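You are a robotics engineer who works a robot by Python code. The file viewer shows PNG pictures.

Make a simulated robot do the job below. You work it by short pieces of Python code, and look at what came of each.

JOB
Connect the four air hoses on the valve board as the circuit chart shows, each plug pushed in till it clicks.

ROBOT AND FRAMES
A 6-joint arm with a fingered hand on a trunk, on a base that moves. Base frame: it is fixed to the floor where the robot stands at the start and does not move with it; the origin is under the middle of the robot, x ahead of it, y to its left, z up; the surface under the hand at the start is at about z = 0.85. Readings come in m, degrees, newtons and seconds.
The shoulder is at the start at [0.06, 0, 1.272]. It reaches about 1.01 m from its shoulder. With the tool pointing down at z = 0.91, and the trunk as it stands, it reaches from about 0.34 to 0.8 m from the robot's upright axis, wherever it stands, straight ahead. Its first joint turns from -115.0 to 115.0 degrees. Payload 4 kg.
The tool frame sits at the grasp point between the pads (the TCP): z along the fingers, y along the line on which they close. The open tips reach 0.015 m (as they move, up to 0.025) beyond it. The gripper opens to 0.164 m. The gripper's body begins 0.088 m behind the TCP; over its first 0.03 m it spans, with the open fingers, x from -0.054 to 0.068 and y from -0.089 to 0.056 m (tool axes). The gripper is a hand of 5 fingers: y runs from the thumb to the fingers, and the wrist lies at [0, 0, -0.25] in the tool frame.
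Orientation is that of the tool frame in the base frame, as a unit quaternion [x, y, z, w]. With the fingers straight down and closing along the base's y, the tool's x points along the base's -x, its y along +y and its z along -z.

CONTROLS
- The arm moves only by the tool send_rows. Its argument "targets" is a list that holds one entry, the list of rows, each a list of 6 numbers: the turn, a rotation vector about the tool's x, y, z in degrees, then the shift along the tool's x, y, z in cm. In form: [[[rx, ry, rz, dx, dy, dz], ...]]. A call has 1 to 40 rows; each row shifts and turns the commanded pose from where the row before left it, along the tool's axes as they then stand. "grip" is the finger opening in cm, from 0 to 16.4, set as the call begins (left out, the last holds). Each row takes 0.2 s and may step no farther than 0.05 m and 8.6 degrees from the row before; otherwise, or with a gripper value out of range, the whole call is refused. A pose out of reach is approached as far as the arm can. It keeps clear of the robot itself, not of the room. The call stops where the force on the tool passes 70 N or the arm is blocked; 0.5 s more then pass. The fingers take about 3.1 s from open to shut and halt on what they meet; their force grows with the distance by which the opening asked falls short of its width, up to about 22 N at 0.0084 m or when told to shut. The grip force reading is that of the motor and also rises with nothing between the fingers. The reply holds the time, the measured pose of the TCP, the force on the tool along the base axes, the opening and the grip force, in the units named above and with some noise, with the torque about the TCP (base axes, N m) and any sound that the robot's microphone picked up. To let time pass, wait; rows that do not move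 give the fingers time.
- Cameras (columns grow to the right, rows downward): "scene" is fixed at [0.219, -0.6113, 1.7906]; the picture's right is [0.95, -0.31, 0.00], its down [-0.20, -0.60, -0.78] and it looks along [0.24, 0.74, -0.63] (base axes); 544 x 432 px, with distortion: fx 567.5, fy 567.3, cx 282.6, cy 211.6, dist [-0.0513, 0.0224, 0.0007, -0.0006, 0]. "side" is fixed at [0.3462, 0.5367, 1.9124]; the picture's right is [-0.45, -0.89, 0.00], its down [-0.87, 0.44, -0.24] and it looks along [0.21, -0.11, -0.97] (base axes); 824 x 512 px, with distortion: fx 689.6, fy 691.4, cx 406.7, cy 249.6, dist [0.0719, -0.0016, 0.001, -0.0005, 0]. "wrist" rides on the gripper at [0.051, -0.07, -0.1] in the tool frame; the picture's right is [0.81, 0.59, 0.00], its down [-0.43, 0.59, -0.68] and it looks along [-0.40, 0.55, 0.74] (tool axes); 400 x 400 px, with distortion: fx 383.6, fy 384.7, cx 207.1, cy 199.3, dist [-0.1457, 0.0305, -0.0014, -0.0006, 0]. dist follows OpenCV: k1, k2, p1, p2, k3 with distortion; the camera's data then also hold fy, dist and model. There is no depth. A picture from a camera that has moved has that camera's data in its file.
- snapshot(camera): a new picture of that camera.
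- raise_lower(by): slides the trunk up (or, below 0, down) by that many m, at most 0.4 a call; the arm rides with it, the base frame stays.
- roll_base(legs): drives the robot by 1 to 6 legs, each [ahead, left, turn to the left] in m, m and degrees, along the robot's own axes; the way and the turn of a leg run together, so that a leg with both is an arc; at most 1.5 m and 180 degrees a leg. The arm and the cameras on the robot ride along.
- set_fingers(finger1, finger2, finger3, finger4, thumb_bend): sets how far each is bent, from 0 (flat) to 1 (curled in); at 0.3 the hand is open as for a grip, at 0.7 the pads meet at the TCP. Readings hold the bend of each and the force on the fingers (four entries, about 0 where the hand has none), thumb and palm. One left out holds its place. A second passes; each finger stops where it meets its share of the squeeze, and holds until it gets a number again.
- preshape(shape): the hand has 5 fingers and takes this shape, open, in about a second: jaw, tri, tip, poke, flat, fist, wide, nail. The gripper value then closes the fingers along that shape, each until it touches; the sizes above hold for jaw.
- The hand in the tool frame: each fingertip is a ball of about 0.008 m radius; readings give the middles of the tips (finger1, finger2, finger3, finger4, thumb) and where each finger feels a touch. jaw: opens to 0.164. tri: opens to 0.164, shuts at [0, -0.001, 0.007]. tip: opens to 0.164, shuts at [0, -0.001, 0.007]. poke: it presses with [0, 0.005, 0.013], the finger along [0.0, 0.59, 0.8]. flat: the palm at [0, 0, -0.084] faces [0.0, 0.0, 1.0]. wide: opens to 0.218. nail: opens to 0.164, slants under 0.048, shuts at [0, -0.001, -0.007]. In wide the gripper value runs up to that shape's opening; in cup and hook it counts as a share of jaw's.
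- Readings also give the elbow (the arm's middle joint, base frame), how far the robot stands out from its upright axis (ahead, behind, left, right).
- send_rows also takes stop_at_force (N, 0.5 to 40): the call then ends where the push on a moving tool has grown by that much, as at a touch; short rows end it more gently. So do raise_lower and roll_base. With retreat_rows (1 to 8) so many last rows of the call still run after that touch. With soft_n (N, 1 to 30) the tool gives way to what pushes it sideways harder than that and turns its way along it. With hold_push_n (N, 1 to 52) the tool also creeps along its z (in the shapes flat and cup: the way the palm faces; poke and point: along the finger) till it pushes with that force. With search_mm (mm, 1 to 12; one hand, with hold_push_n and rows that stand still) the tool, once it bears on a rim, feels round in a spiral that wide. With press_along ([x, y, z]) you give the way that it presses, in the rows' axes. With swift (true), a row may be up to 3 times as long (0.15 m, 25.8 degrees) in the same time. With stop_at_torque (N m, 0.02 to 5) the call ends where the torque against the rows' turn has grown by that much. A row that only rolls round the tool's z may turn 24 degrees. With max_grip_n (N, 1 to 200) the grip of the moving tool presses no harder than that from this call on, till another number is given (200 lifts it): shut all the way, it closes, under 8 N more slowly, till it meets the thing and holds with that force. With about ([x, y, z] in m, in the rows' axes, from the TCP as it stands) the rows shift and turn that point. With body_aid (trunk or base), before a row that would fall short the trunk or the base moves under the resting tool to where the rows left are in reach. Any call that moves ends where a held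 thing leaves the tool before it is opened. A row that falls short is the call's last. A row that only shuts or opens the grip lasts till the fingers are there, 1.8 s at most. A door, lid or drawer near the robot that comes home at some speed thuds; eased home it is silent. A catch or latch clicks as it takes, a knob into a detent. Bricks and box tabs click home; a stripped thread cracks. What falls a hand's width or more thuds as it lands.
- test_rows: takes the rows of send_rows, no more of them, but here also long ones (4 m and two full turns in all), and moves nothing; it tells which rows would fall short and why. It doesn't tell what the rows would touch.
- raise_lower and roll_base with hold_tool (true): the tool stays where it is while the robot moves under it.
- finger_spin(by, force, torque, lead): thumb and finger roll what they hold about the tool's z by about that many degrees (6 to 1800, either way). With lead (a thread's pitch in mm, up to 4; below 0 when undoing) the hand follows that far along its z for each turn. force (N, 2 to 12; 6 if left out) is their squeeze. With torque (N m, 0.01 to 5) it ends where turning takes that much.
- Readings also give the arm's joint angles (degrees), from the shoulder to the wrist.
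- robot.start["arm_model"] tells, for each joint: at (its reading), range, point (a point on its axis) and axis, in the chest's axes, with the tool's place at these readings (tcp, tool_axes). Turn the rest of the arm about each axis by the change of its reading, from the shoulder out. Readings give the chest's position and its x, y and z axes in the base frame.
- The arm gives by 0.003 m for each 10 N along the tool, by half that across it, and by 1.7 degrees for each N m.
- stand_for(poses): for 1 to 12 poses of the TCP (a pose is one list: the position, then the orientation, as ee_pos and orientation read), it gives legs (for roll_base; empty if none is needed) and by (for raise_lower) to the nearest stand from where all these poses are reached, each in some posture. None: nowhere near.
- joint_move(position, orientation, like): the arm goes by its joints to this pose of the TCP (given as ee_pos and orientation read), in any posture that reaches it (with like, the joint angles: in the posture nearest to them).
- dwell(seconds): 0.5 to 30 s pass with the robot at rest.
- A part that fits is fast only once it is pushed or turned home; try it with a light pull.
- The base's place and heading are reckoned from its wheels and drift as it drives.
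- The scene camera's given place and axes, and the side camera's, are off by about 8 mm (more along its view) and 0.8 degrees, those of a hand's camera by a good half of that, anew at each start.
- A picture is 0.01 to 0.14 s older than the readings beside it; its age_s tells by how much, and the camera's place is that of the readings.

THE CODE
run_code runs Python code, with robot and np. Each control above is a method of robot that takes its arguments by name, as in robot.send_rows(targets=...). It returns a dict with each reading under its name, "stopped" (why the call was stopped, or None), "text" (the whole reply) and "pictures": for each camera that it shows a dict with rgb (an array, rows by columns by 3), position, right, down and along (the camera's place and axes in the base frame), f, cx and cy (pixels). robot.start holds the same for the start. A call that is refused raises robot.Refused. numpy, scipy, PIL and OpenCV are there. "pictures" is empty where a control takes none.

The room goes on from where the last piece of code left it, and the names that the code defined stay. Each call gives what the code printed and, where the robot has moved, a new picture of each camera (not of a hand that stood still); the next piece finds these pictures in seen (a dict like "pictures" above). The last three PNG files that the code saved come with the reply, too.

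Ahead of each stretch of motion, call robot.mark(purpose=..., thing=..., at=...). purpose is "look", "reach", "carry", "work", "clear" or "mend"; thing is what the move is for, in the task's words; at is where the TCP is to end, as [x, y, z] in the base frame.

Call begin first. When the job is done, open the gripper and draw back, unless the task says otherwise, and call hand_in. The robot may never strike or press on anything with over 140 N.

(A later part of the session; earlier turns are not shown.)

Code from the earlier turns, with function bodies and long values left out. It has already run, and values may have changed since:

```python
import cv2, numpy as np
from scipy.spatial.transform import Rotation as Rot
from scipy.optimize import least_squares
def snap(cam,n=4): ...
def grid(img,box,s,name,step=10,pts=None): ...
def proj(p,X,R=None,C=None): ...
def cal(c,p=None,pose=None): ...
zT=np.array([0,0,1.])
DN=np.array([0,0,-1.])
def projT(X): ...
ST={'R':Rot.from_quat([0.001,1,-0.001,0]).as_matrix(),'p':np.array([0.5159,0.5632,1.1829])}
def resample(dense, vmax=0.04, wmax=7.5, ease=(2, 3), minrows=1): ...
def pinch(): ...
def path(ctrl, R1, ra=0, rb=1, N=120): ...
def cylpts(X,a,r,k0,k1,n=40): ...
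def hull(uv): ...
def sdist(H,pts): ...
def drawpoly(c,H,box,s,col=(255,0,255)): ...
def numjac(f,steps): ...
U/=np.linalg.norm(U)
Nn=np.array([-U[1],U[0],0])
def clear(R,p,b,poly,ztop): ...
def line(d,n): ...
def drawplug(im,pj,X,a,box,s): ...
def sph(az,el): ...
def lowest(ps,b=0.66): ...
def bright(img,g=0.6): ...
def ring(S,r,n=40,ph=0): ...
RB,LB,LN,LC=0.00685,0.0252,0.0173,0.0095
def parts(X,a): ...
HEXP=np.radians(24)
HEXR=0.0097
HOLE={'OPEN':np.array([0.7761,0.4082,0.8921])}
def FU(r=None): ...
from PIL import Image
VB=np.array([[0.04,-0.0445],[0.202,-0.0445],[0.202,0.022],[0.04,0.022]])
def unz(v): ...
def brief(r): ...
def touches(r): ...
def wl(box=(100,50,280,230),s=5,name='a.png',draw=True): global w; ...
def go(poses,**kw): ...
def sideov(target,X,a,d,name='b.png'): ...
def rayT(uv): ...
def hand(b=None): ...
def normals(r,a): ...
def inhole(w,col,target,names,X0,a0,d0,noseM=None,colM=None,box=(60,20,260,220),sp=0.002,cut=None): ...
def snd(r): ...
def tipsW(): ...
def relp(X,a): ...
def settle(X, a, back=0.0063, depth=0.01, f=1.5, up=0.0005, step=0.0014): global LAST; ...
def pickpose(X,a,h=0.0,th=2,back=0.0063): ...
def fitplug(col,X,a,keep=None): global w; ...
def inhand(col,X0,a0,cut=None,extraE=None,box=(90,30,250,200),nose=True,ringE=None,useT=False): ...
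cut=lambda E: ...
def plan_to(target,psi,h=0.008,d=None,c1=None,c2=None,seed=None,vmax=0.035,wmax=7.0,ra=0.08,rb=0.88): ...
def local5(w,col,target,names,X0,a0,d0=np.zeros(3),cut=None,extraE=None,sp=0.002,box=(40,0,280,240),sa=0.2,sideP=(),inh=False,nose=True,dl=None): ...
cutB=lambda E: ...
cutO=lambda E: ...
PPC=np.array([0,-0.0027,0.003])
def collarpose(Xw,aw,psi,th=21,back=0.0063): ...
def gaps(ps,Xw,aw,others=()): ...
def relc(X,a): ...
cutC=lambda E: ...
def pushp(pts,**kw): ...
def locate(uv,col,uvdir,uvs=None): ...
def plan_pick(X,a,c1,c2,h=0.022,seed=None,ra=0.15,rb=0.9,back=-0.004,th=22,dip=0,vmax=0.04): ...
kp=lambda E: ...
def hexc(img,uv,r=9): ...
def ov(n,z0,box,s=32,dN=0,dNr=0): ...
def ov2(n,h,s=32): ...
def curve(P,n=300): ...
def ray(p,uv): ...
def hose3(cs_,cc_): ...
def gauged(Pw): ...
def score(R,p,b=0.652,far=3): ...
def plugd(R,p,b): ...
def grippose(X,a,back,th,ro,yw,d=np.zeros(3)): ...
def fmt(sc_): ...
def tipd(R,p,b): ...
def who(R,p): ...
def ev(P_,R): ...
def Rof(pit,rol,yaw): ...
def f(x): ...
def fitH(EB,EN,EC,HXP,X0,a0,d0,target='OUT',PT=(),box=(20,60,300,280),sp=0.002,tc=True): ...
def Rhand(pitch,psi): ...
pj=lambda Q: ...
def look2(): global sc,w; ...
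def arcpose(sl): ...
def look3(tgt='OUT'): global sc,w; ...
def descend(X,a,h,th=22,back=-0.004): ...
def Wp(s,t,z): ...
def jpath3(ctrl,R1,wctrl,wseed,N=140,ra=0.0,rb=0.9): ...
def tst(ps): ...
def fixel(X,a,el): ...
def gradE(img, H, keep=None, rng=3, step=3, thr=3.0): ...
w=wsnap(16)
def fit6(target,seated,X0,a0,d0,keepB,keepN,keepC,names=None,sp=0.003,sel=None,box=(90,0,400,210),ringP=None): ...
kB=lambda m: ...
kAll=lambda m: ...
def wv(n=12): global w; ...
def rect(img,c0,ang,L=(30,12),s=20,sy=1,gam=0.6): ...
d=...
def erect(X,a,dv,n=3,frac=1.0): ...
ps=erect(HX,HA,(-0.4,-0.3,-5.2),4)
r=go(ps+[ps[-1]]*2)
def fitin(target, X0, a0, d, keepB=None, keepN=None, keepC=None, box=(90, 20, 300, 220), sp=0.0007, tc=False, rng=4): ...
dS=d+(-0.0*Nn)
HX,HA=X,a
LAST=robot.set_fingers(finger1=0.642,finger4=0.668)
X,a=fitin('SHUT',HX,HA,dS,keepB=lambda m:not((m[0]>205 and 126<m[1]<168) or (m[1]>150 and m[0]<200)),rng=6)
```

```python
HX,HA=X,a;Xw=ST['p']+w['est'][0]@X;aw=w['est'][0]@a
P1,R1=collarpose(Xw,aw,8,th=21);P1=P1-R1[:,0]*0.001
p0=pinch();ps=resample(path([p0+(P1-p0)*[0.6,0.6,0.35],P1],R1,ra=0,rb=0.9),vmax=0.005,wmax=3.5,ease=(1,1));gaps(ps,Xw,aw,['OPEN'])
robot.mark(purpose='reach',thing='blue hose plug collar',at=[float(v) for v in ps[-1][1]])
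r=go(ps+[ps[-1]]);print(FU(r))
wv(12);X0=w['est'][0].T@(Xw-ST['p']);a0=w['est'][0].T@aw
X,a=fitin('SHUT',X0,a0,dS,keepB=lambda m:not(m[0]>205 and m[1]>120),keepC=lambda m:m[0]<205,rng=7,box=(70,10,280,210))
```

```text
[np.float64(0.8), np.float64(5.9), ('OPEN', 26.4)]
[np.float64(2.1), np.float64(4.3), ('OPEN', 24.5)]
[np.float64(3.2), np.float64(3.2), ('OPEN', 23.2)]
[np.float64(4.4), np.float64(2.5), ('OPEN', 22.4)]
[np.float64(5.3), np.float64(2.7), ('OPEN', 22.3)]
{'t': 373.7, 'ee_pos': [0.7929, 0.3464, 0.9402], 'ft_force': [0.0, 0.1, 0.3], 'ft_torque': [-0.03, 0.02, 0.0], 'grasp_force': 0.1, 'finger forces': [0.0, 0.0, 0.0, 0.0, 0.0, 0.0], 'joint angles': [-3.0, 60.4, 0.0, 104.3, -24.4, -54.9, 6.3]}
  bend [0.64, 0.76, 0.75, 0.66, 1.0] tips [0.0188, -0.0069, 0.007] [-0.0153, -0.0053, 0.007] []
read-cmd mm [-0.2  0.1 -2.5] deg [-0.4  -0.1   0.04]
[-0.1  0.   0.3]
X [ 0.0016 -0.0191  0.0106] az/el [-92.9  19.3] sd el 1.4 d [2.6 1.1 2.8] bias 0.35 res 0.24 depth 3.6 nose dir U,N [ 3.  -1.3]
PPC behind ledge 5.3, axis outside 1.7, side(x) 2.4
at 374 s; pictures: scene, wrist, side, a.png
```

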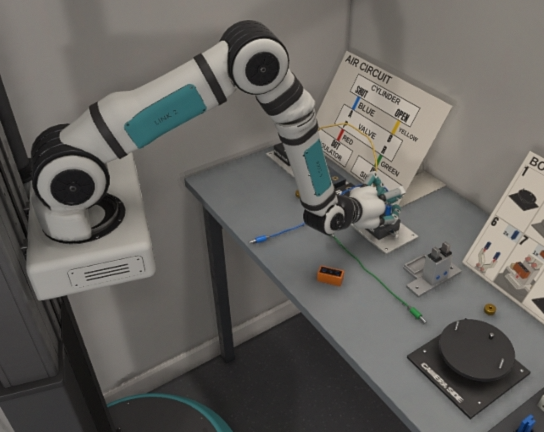

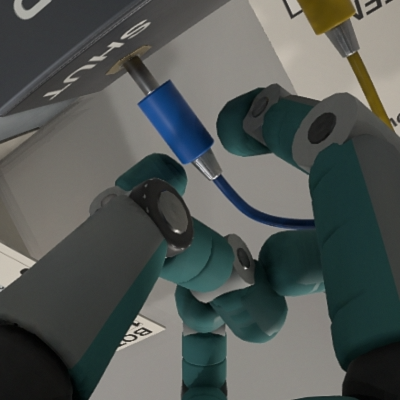

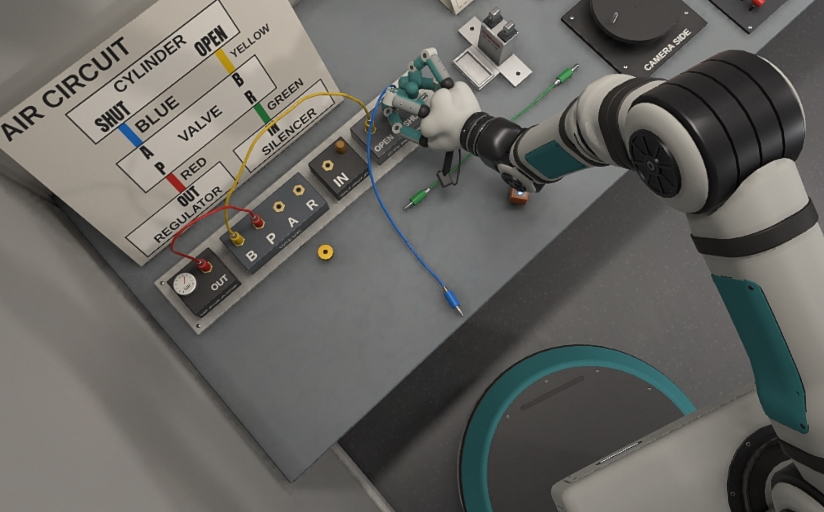

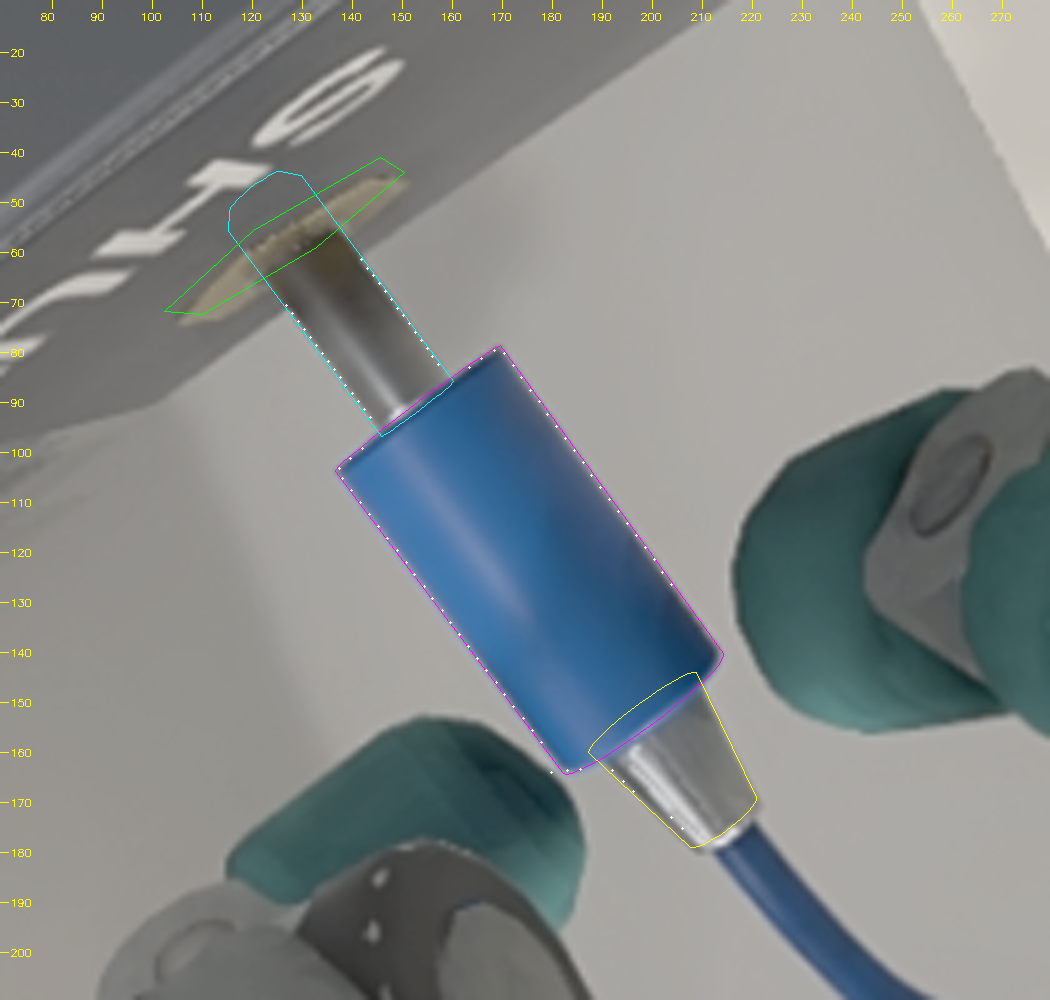

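```python
HX,HA=X,a;b_=zT-a*(a@zT);b_/=np.linalg.norm(b_)
dT=X-a*(LB/2+.0063)-PPC-b_*0.0004-np.array([0.001,0,0])
r=go(line(ST['R']@dT,1)*2,max_grip_n=12)
wv(12);kBc=lambda m:not(m[0]>207 and m[1]>115) and not (m[1]>155 and m[0]<192)
X,a=fitin('SHUT',X-dT,a,dS+[0,0,0.001],keepB=kBc,rng=4,box=(70,10,280,210))
```

```text
{'t': 374.2, 'ee_pos': [0.7926, 0.3503, 0.9419], 'ft_force': [0.3, -0.2, 0.6], 'ft_torque': [-0.01, 0.0, -0.01], 'grasp_force': 0.0, 'finger forces': [0.1, 0.0, 0.1, 0.1, 0.1, 0.1], 'joint angles': [-3.3, 60.3, 0.0, 104.3, -24.1, -54.8, 6.3]}
  bend [0.64, 0.76, 0.75, 0.66, 1.0] tips [0.0188, -0.0069, 0.007] [-0.0153, -0.0053, 0.007] []
read-cmd mm [-1.2  2.2 -1.6] deg [-0.4  -0.1   0.04]
X [ 0.0005 -0.0205  0.0082] az/el [-94.4  22.7] sd el 1.1 d [2.8 1.3 3.8] bias 0.54 res 0.23 depth 4.1 nose dir U,N [3.9 2.3]
PPC behind ledge 5.7, axis outside -2.1, side(x) 1.8
at 374 s; pictures: scene, wrist, side, a.png
```

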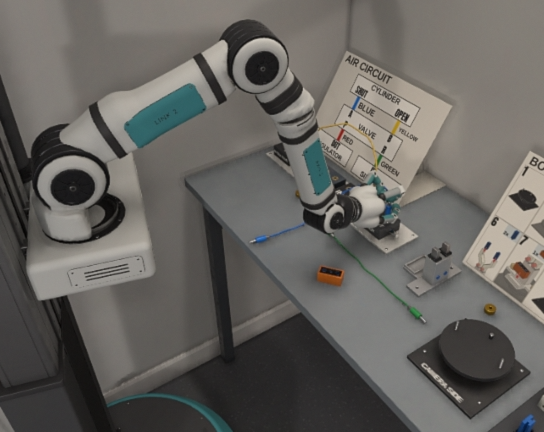

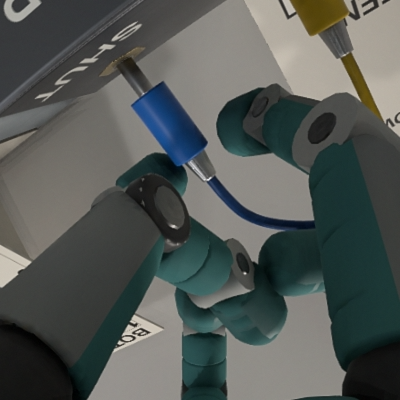

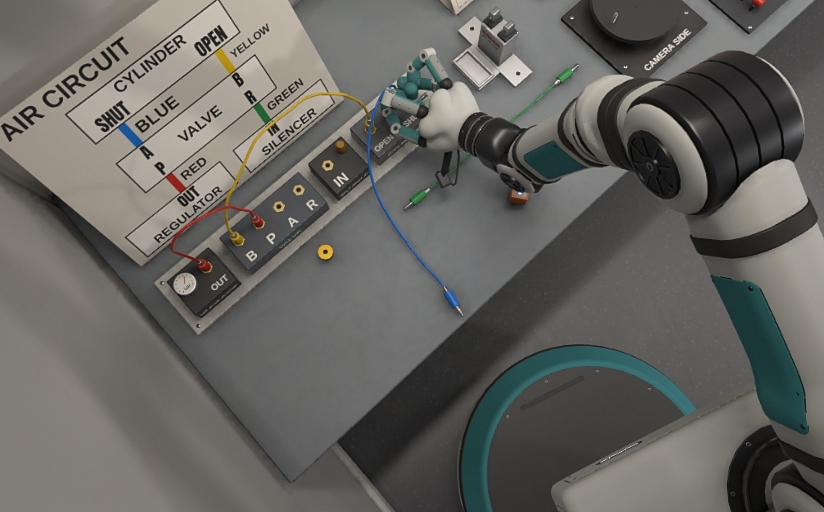

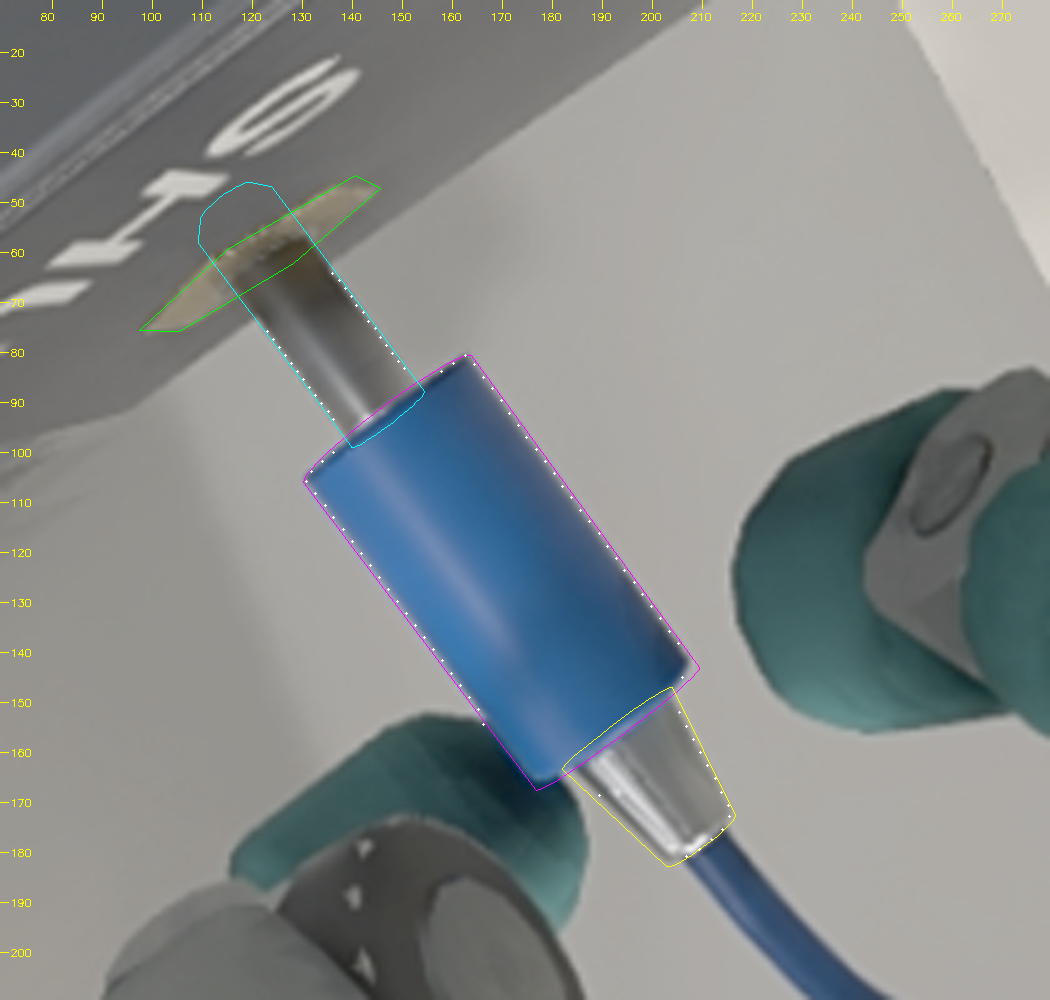

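```python
wv(24)
for sp_ in (0.0007,):
    X1,a1=fitin('SHUT',X,a,dS+[0,0,0.001],keepB=lambda m:not (m[1]>150 and m[0]<188),rng=3,box=(70,10,280,210))
X2,a2,d2_,e2=local5(w,'blue','SHUT',[],X1,a1,dS+[0,0,0.001],lambda E:~((E[:,1]>152)&(E[:,0]<188)),nose=False,inh=True,sp=0.001);relc(X2,a2)
sv=snap('side',16);sideov('SHUT',X1,a1,dS+[0,0,0.001])
```

```text
X [ 0.0005 -0.0205  0.0082] az/el [-94.4  22.6] sd el 1.1 d [2.8 1.2 3.8] bias 0.55 res 0.22 depth 4.1 nose dir U,N [3.9 2.2]
PPC behind ledge 5.8, axis outside -2.0, side(x) 1.8
X [ 0.0004 -0.0207  0.0073] az/el [-93.8  22.7] shift [2.7 0.5 3.7] bias [1.18 0.3  0.  ] res 0.4 tips behind ledge 1.0 outside -5.3
  hole - tip [-0.1 -0.1  4. ] sd [0.4 0.4 1. ] nose dir U,N deg [3.4 2.2] sd el 2.1
PPC behind ledge 5.6, axis outside -2.9, side(x) 1.6
at 374 s; pictures: a.png, b.png
```

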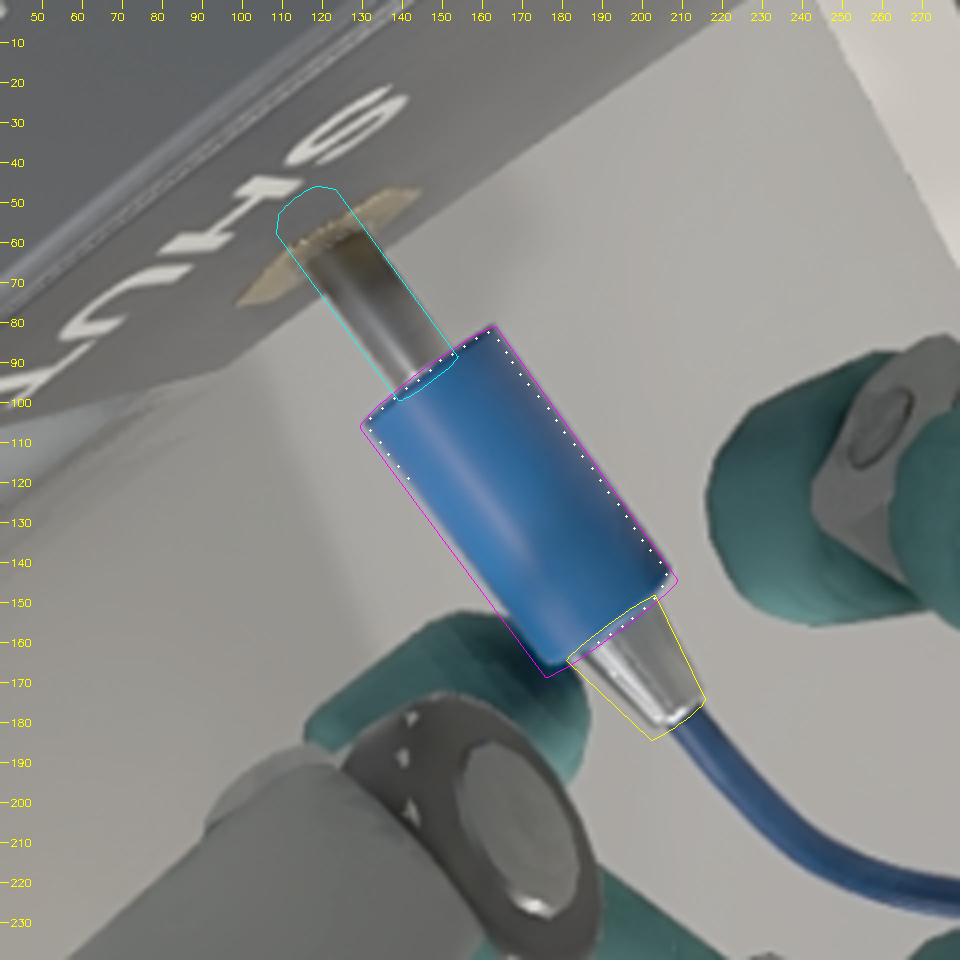

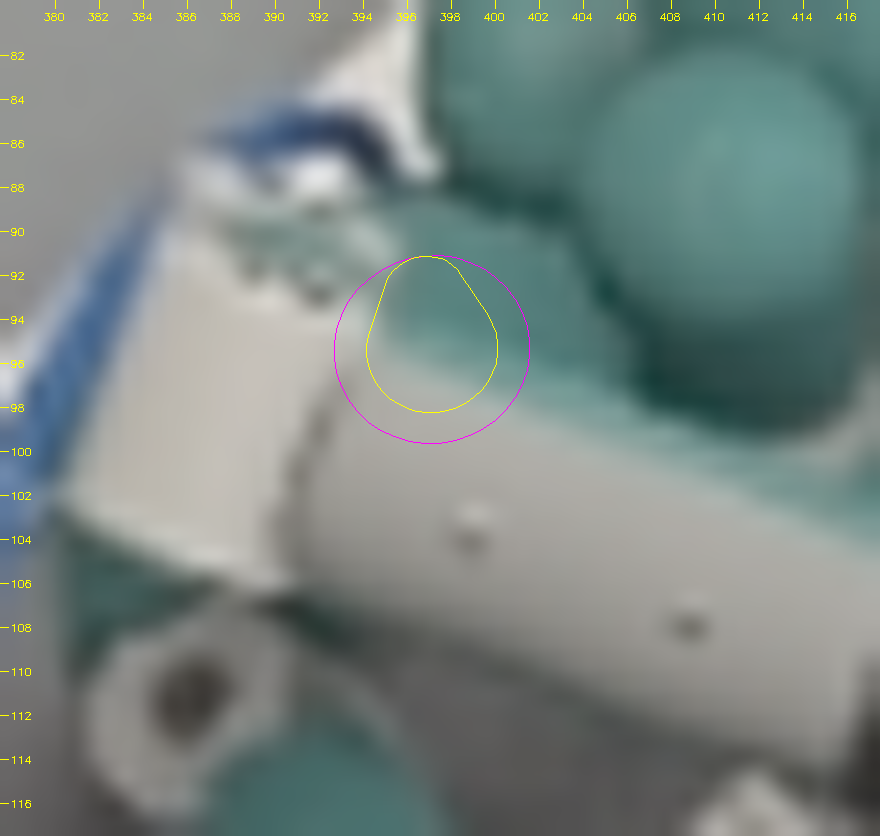

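```python
X,a=X1,a1;b_=zT-a*(a@zT);b_/=np.linalg.norm(b_)
dT=-b_*0.0022-a*0.0005
r=go(line(ST['R']@dT,1)*2,max_grip_n=12)
wv(16);X,a=fitin('SHUT',X-dT,a,dS+[0,0,0.001],keepB=lambda m:not (m[1]>150 and m[0]<190),rng=4,box=(70,10,280,210))
```

```text
{'t': 374.8, 'ee_pos': [0.7908, 0.3479, 0.9426], 'ft_force': [-0.1, -0.7, -0.2], 'ft_torque': [0.0, -0.02, 0.0], 'grasp_force': 0.0, 'finger forces': [0.0, 0.0, 0.1, 0.0, 0.0, 0.0], 'joint angles': [-3.2, 60.1, 0.0, 104.8, -24.2, -55.0, 6.2]}
  bend [0.64, 0.76, 0.75, 0.66, 1.0] tips [0.0188, -0.0069, 0.007] [-0.0153, -0.0053, 0.007] []
read-cmd mm [-1.   0.7 -1.4] deg [-0.36  0.14 -0.1 ]
X [ 0.0005 -0.0205  0.0104] az/el [-94.3  22.4] sd el 1.3 d [2.7 1.  3.8] bias 0.57 res 0.29 depth 4.5 nose dir U,N [3.8 2. ]
PPC behind ledge 6.6, axis outside 0.1, side(x) 1.9
at 375 s; pictures: scene, wrist, side, a.png
```

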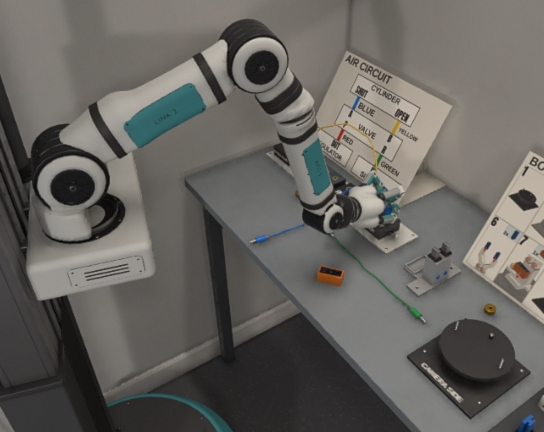

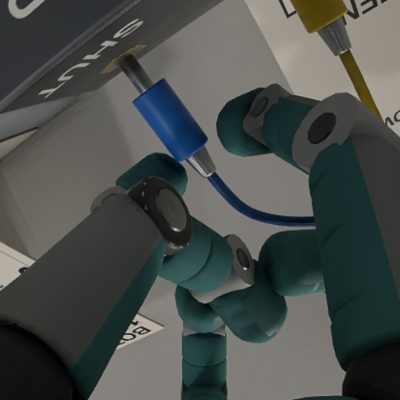

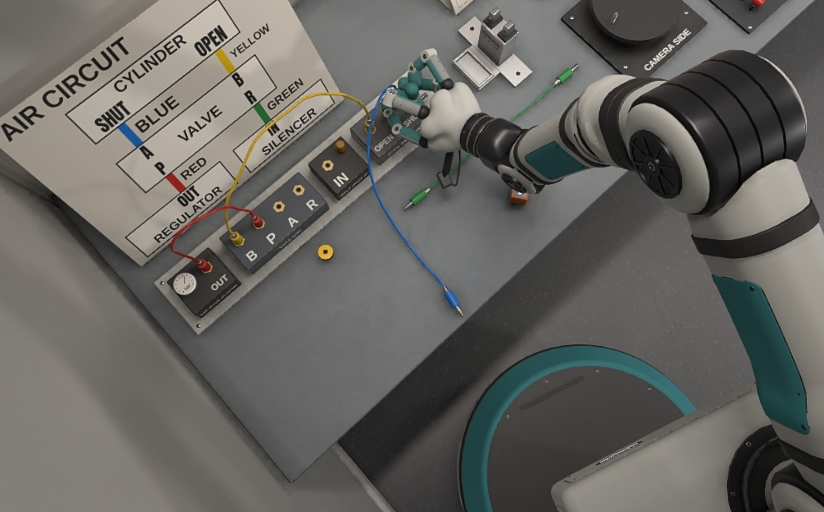

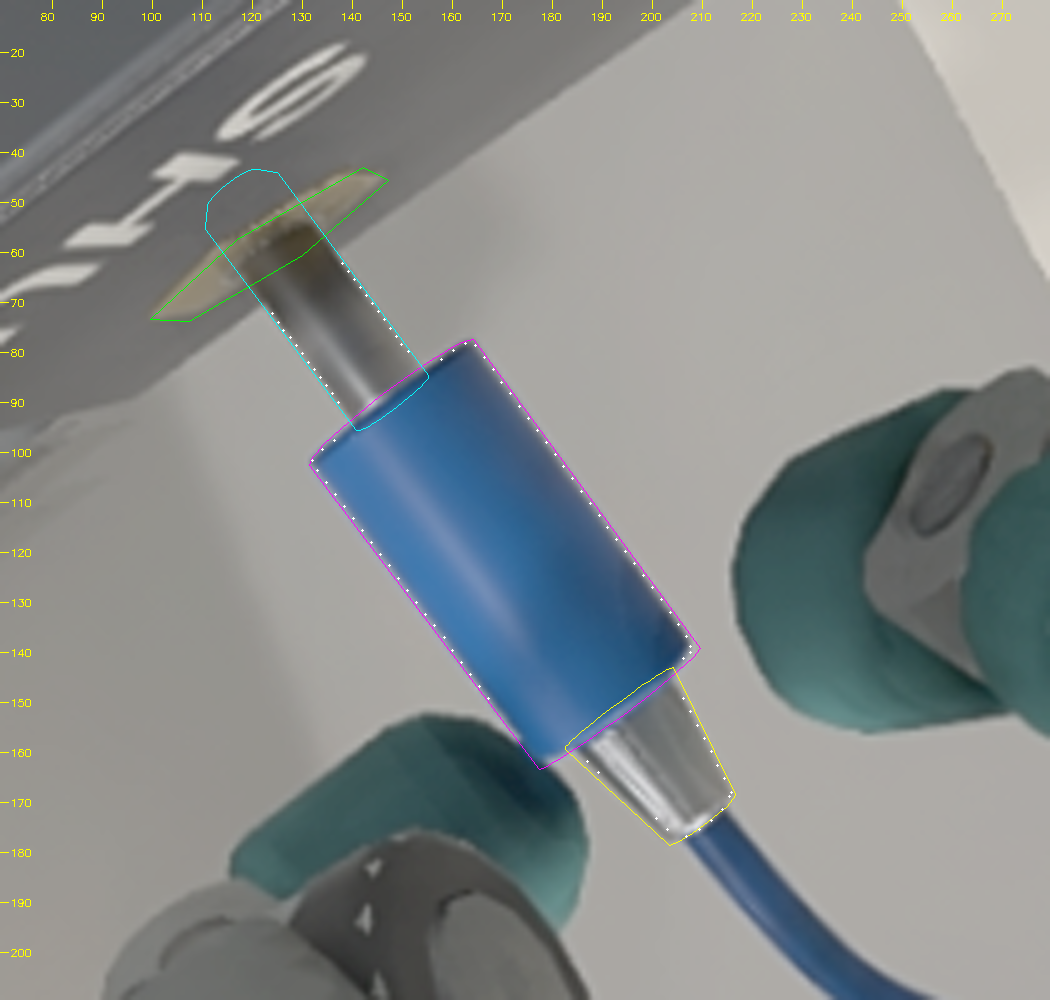

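```python
HX,HA=X,a
LAST=robot.set_fingers(finger1=0.8,finger4=0.8);brief(LAST);print(FU(LAST));normals(LAST,HA)
wv(12);kBc=lambda m:not(m[0]>192 and m[1]>122) and not (m[1]>148)
X,a=fitin('SHUT',HX,HA,dS+[0,0,0.001],keepB=kBc,keepC=lambda m:False,rng=5,box=(70,10,280,210),tc=True)
```

```text
{'t': 375.7, 'ee_pos': [0.7909, 0.3479, 0.9422], 'ft_force': [0.8, -0.6, 0.2], 'mean force': [0.05, -0.1, -0.08], 'ft_torque': [-0.02, -0.05, -0.01], 'grasp_force': 2.9, 'finger forces': [3.3, 0.0, 0.0, 3.0, 0.1, 0.0], 'joint angles': [-3.2, 60.1, 0.0, 104.7, -24.2, -55.0, 6.2]}
  bend [0.7, 0.76, 0.75, 0.71, 1.0] tips [0.0113, -0.0041, 0.0033] [-0.0069, -0.0019, 0.0034] [('touch', [[0.0064, -0.0034, 0.0043], None, None, [-0.0012, -0.0032, 0.0032], None])]
[ 0.1  0.  -0.1]
  f1 force 3.3 touch-tip (a,b,c) mm [0.1 1.  4.9]
  f4 force 3.0 touch-tip (a,b,c) mm [ 0.7 -0.5 -5.8]
X [ 0.0007 -0.0201  0.0106] az/el [-95.1  22.4] sd el 1.4 d [2.8 1.2 3.8] bias 0.38 res 0.11 depth 4.2 nose dir U,N [4.5 2. ]
PPC behind ledge 6.3, axis outside 0.4, side(x) 2.2
at 376 s; pictures: scene, wrist, side, a.png
```

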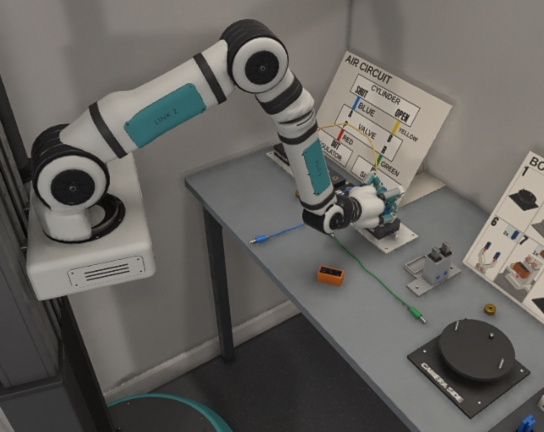

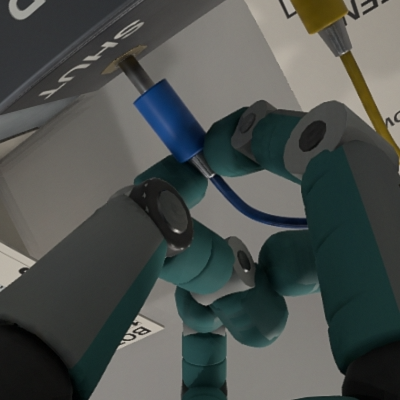

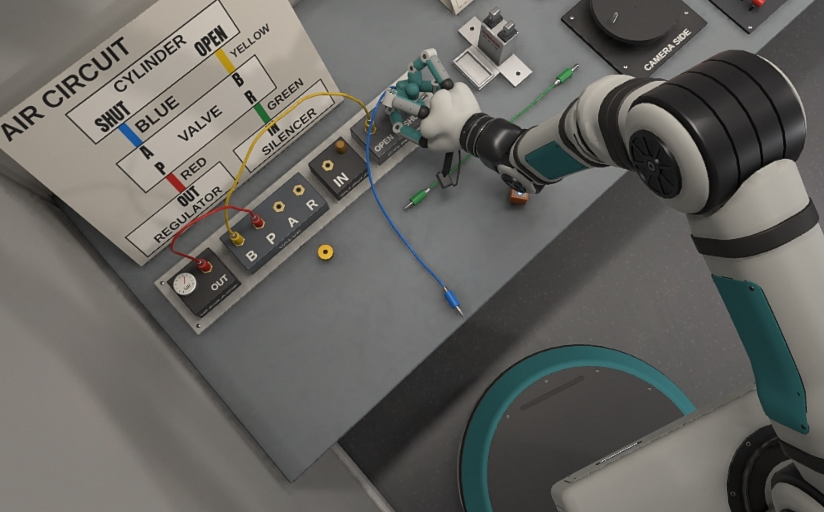

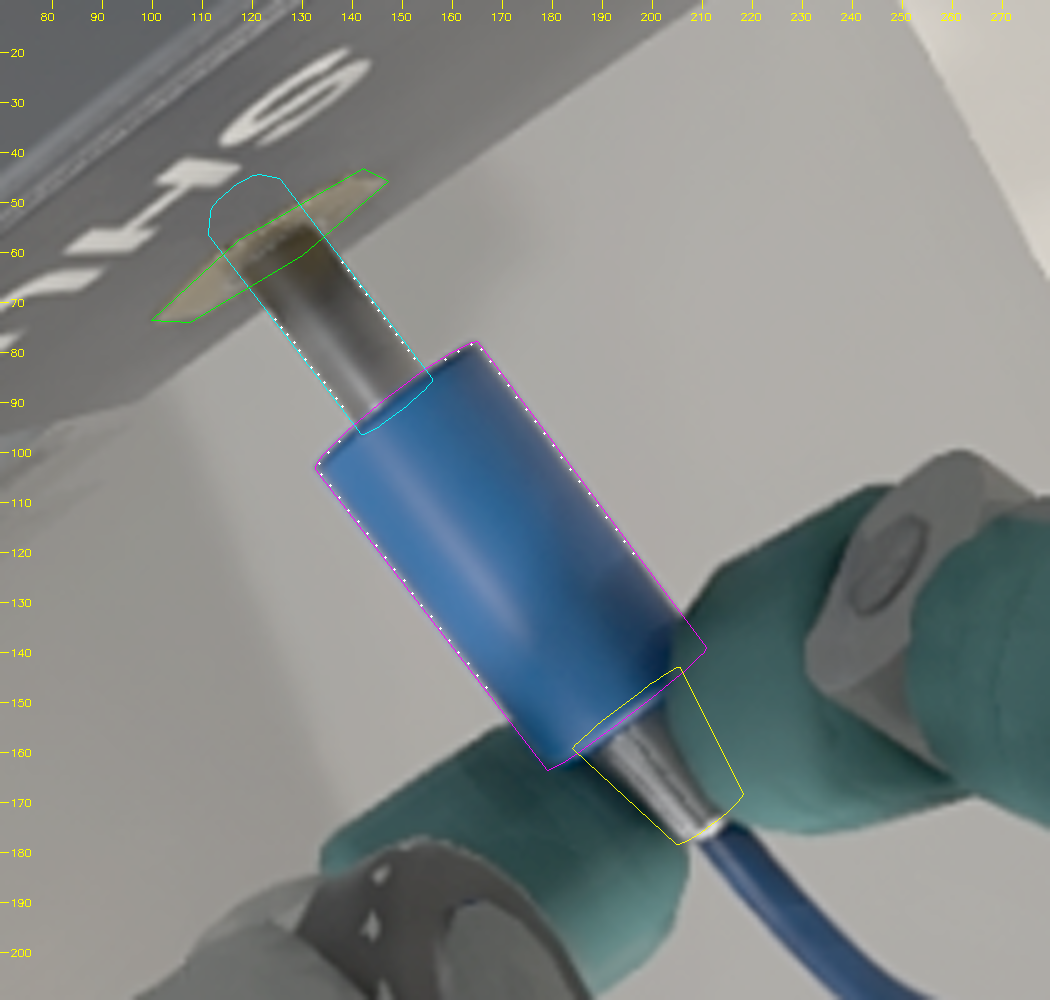

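```python
HX,HA=X,a
robot.mark(purpose='work',thing='blue hose plug into SHUT',at=[float(v) for v in ST['p']+[0,0,-0.032]])
r=pushp([(1.6,0.6,-1.5),(3.0,0.9,-4),(3.3,0.6,-7.5)])
wv(12);X,a=fitin('SHUT',HX-HA*0.004,sph(np.radians(-91),np.radians(21)),dS+[0,0,0.001],keepB=lambda m:not(m[0]>198 and m[1]>128) and not (m[1]>152),keepC=lambda m:False,rng=7,box=(70,10,280,210),tc=True)
```

```text
{'t': 376.8, 'ee_pos': [0.7936, 0.3451, 0.9367], 'ft_force': [-0.4, 0.2, 4.2], 'mean force': [-0.24, 0.62, 4.1], 'ft_torque': [0.0, -0.01, 0.01], 'grasp_force': 4.9, 'finger forces': [4.9, 0.1, 0.1, 3.9, 0.0, 0.0], 'joint angles': [-2.8, 61.2, 0.0, 103.8, -24.6, -55.3, 6.3]}
  bend [0.71, 0.76, 0.75, 0.72, 1.0] tips [0.0118, -0.0001, 0.0022] [-0.0082, 0.0008, 0.002] [('touch', [[0.0065, -0.0007, 0.0033], None, None, [-0.0019, 0.0002, 0.0033], None])]
read-cmd mm [0.3 0.9 0.2] deg [-0.28 -0.21 -0.11]
F (U,N,z) [-0.7 -0.1  4.1] []
  f1 force 4.9 touch-tip (a,b,c) mm [1.4 0.6 5.2]
  f4 force 3.9 touch-tip (a,b,c) mm [ 0.5  1.2 -6.3]
X [ 0.0018 -0.0161  0.0093] az/el [-90.5  21. ] sd el 1.6 d [3.1 1.1 3.8] bias 0.37 res 0.12 depth 7.6 nose dir U,N [0.6 0.1]
PPC behind ledge 2.2, axis outside 1.1, side(x) 2.0
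at 377 s; pictures: scene, wrist, side, a.png
```

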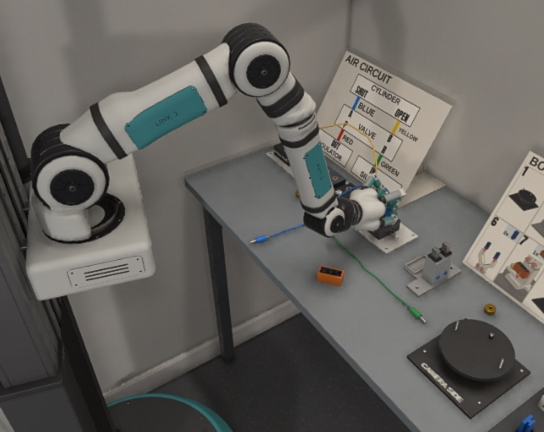

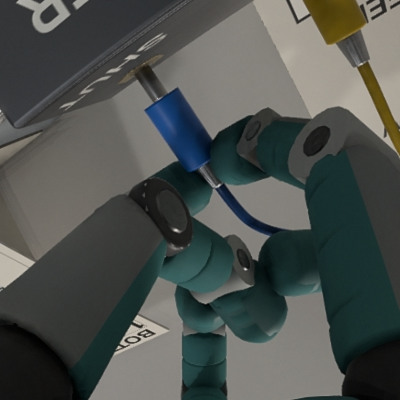

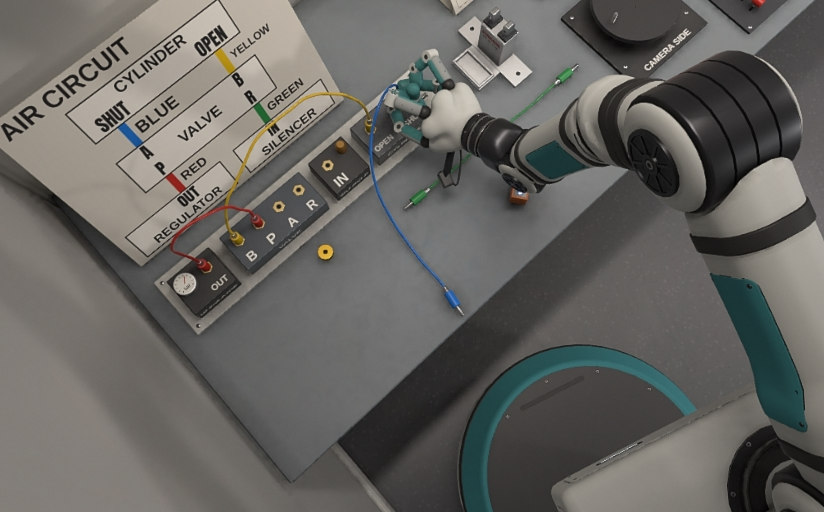

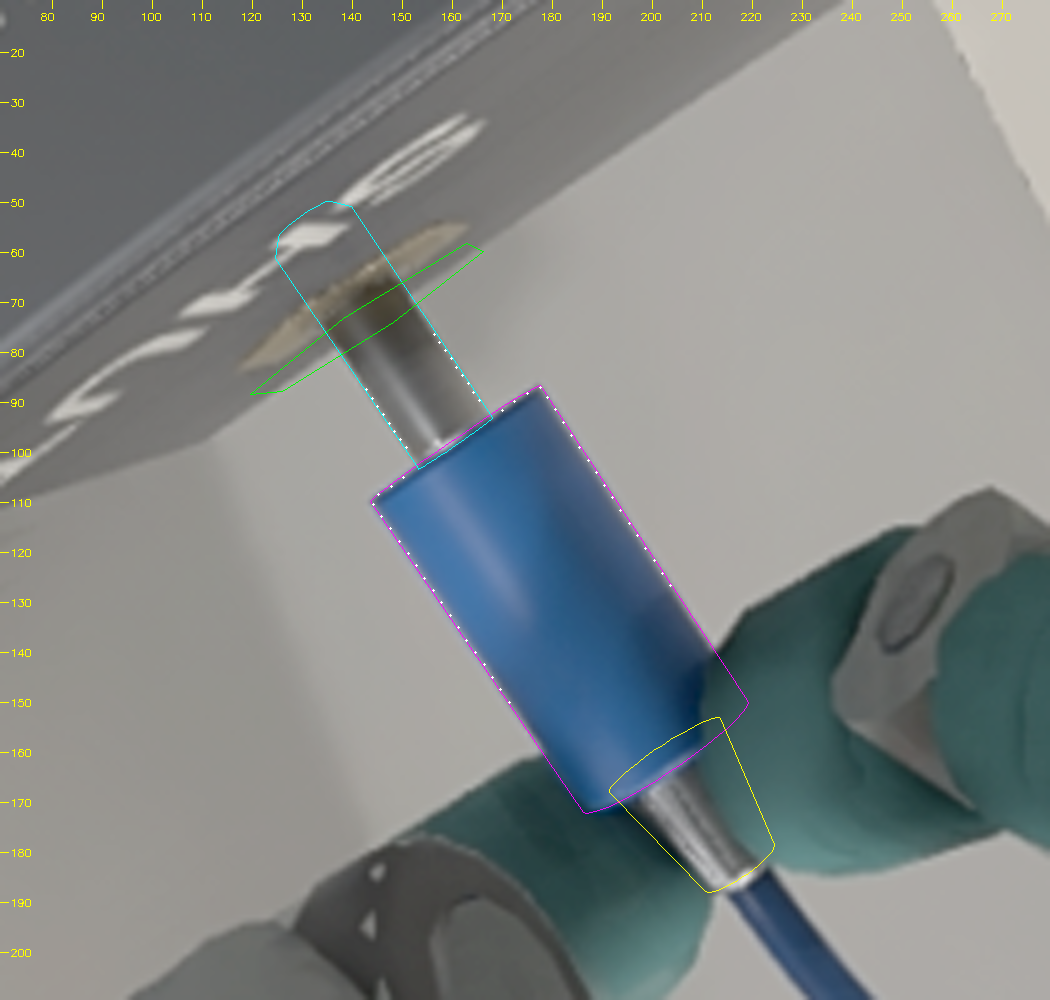

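```python
HX,HA=X,a
def drift(psi,f,z,u=0): 
    return (-np.sin(np.radians(psi))*f+u*np.cos(np.radians(psi)),np.cos(np.radians(psi))*f+u*np.sin(np.radians(psi)),z)
r=pushp([drift(8,-0.5*k,-3.5*k,-0.1*k) for k in (1,2,3,4)])
F=FU(r)
if not r['stopped'] and abs(F[0])<1.6 and abs(F[1])<1.6 and not any('snap' in x for x in snd(r)):
    r=pushp([drift(8,-0.45*k,-2.7*k) for k in (1,2,3,4)],stop_at_force=10)
wl(box=(90,30,290,230),s=5,draw=False)
```

```text
{'t': 378.3, 'ee_pos': [0.7915, 0.344, 0.9252], 'ft_force': [0.3, -0.2, 9.9], 'mean force': [-0.09, 0.37, 9.38], 'ft_torque': [0.08, -0.02, 0.02], 'grasp_force': 6.1, 'finger forces': [6.0, 0.0, 0.0, 5.2, 0.1, 0.0], 'joint angles': [-2.6, 63.1, 0.0, 102.8, -24.6, -56.3, 5.9]}
  bend [0.71, 0.76, 0.75, 0.72, 1.0] tips [0.012, 0.0028, 0.0018] [-0.0068, 0.0031, 0.001] [('touch', [[0.0071, 0.0011, 0.0033], None, None, [-0.0021, 0.0023, 0.0027], None])]
read-cmd mm [0.2 0.3 2.7] deg [-0.2  -0.38 -0.18]
F (U,N,z) [-0.4  0.   9.4] []
  f1 force 6.0 touch-tip (a,b,c) mm [2.2 0.8 4.9]
  f4 force 5.2 touch-tip (a,b,c) mm [ 1.3  1.3 -4.7]
{'t': 379.7, 'ee_pos': [0.7916, 0.3428, 0.9175], 'ft_force': [-0.1, 0.2, 14.3], 'mean force': [1.16, 0.18, 13.83], 'ft_torque': [0.06, -0.05, 0.03], 'grasp_force': 7.5, 'finger forces': [7.5, 0.0, 0.0, 7.2, 0.1, 0.1], 'joint angles': [-2.6, 64.4, 0.0, 102.0, -24.4, -57.0, 5.6]}
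  bend [0.71, 0.76, 0.75, 0.73, 1.0] tips [0.0127, 0.0048, 0.0011] [-0.0079, 0.0056, 0.0004] [('touch', [[0.0093, 0.0027, 0.0032], None, None, [-0.0028, 0.0028, 0.002], None]), ('heard', 'snap')]
read-cmd mm [ 2.  -0.2  5.8] deg [-0.1  -0.52 -0.12]
F (U,N,z) [ 0.2  1.2 13.8] ['heard: snap']
  f1 force 7.5 touch-tip (a,b,c) mm [2.7 1.2 3.4]
  f4 force 7.2 touch-tip (a,b,c) mm [ 3.1  0.5 -5.1]
at 380 s; pictures: scene, wrist, side, a.png
```

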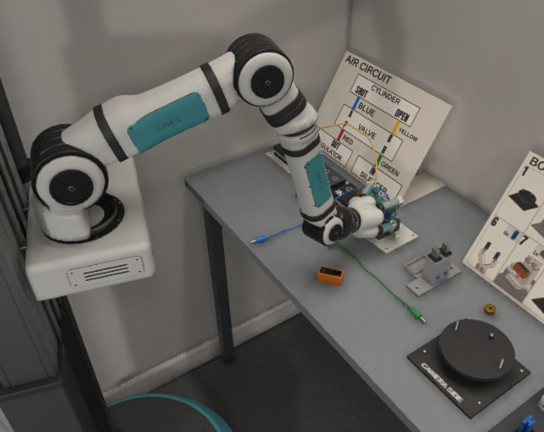

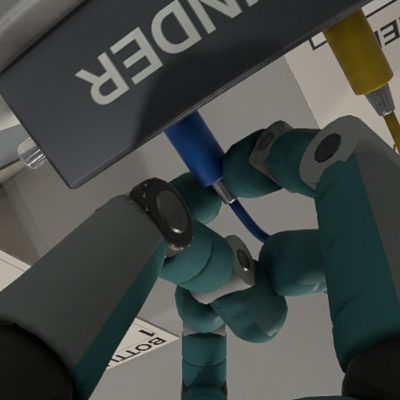

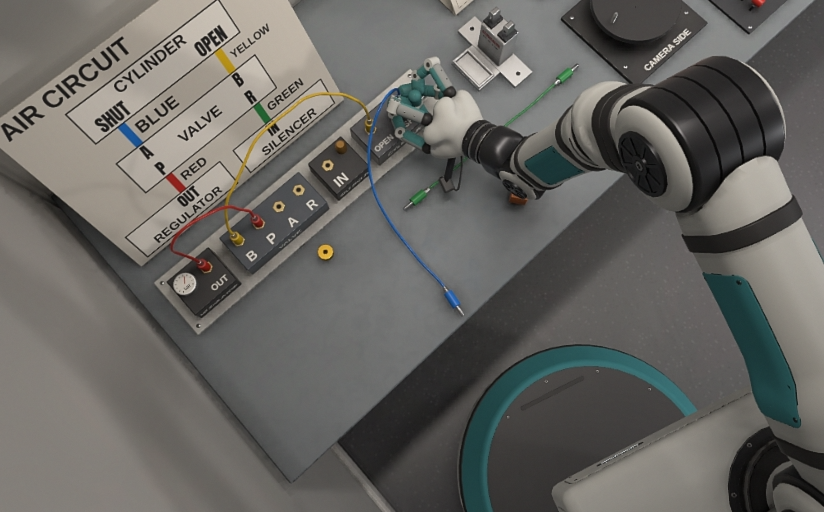

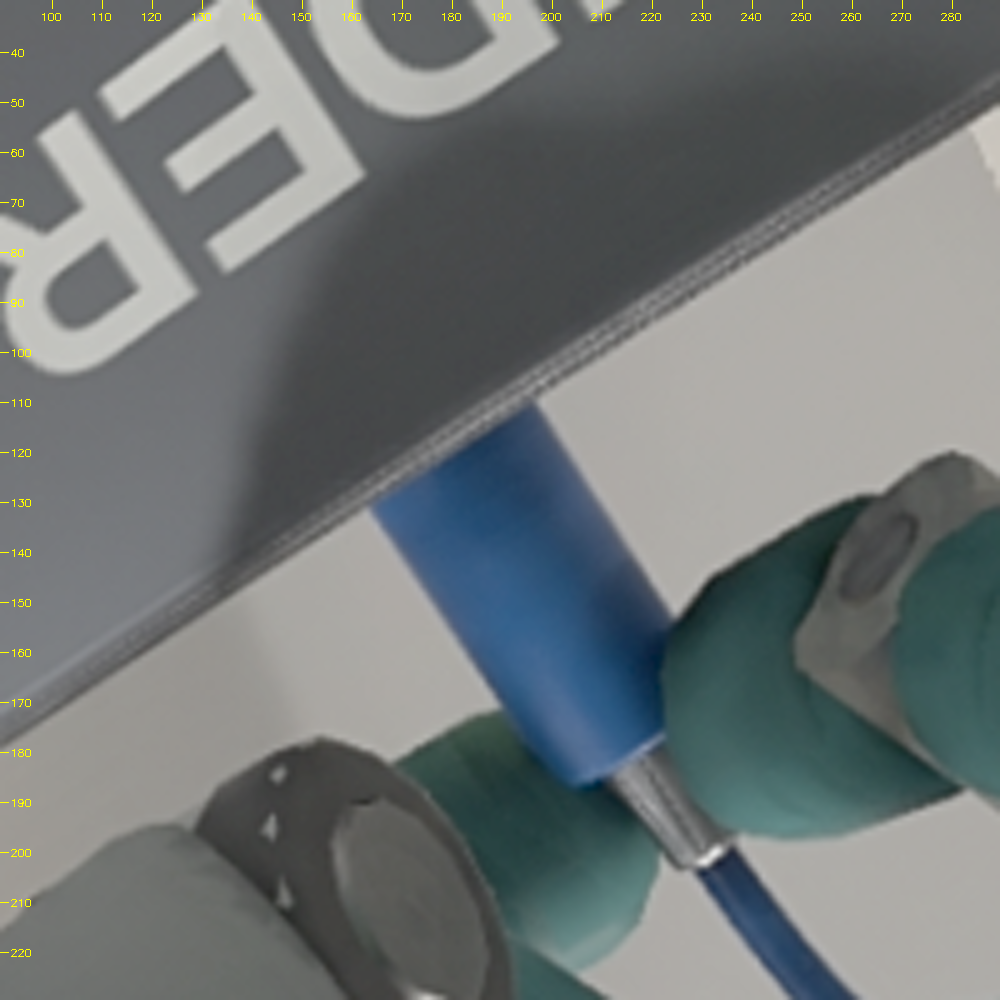

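```python
r=pushp([drift(8,1.2,6),drift(8,2.4,12),drift(8,3.2,16),drift(8,3.6,19)])
wl(box=(90,30,290,230),s=5,draw=False,name='b.png')
robot.mark(purpose='clear',thing='blue hose plug in SHUT',at=[float(v) for v in ST['p']])
LAST=robot.set_fingers(finger1=0.645,finger4=0.645);brief(LAST)
wl(box=(90,30,290,230),s=5,draw=False)
sv=snap('side',12);sc=snap('scene',8)
grid(bright(sv['rgb'],0.8),(420,270,500,340),12,'c.png',5)
```

```text
{'t': 381.0, 'ee_pos': [0.7913, 0.3445, 0.9296], 'ft_force': [0.3, -1.4, -0.3], 'mean force': [-0.56, -1.53, -0.4], 'ft_torque': [0.02, -0.03, -0.01], 'grasp_force': 3.0, 'finger forces': [1.9, 0.0, 0.1, 3.1, 0.1, 0.1], 'joint angles': [-2.9, 62.2, 0.0, 103.3, -24.4, -55.6, 6.0]}
  bend [0.7, 0.76, 0.75, 0.71, 1.0] tips [0.0126, -0.003, 0.0019] [-0.0075, -0.0035, 0.0031] [('touch', [[0.007, -0.0029, 0.0039], None, None, [-0.0021, -0.0041, 0.0045], None])]
read-cmd mm [-1.6  0.  -1.1] deg [-0.36  0.14 -0.1 ]
F (U,N,z) [ 1.3 -1.  -0.4] []
  f1 force 1.9 touch-tip (a,b,c) mm [0.7 1.9 5.6]
  f4 force 3.1 touch-tip (a,b,c) mm [ 1.   1.1 -5.4]
{'t': 382.3, 'ee_pos': [0.7914, 0.345, 0.9298], 'ft_force': [-0.2, 0.6, 0.1], 'mean force': [0.13, -0.45, 0.11], 'ft_torque': [0.02, 0.0, 0.0], 'grasp_force': 0.0, 'finger forces': [0.0, 0.1, 0.0, 0.0, 0.1, 0.0], 'joint angles': [-2.9, 62.2, 0.0, 103.3, -24.4, -55.6, 6.0]}
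  bend [0.64, 0.76, 0.75, 0.64, 1.0] tips [0.0183, -0.0061, 0.0054] [-0.0184, -0.0051, 0.006] []
at 382 s; pictures: scene, wrist, side, b.png, a.png, c.png
```

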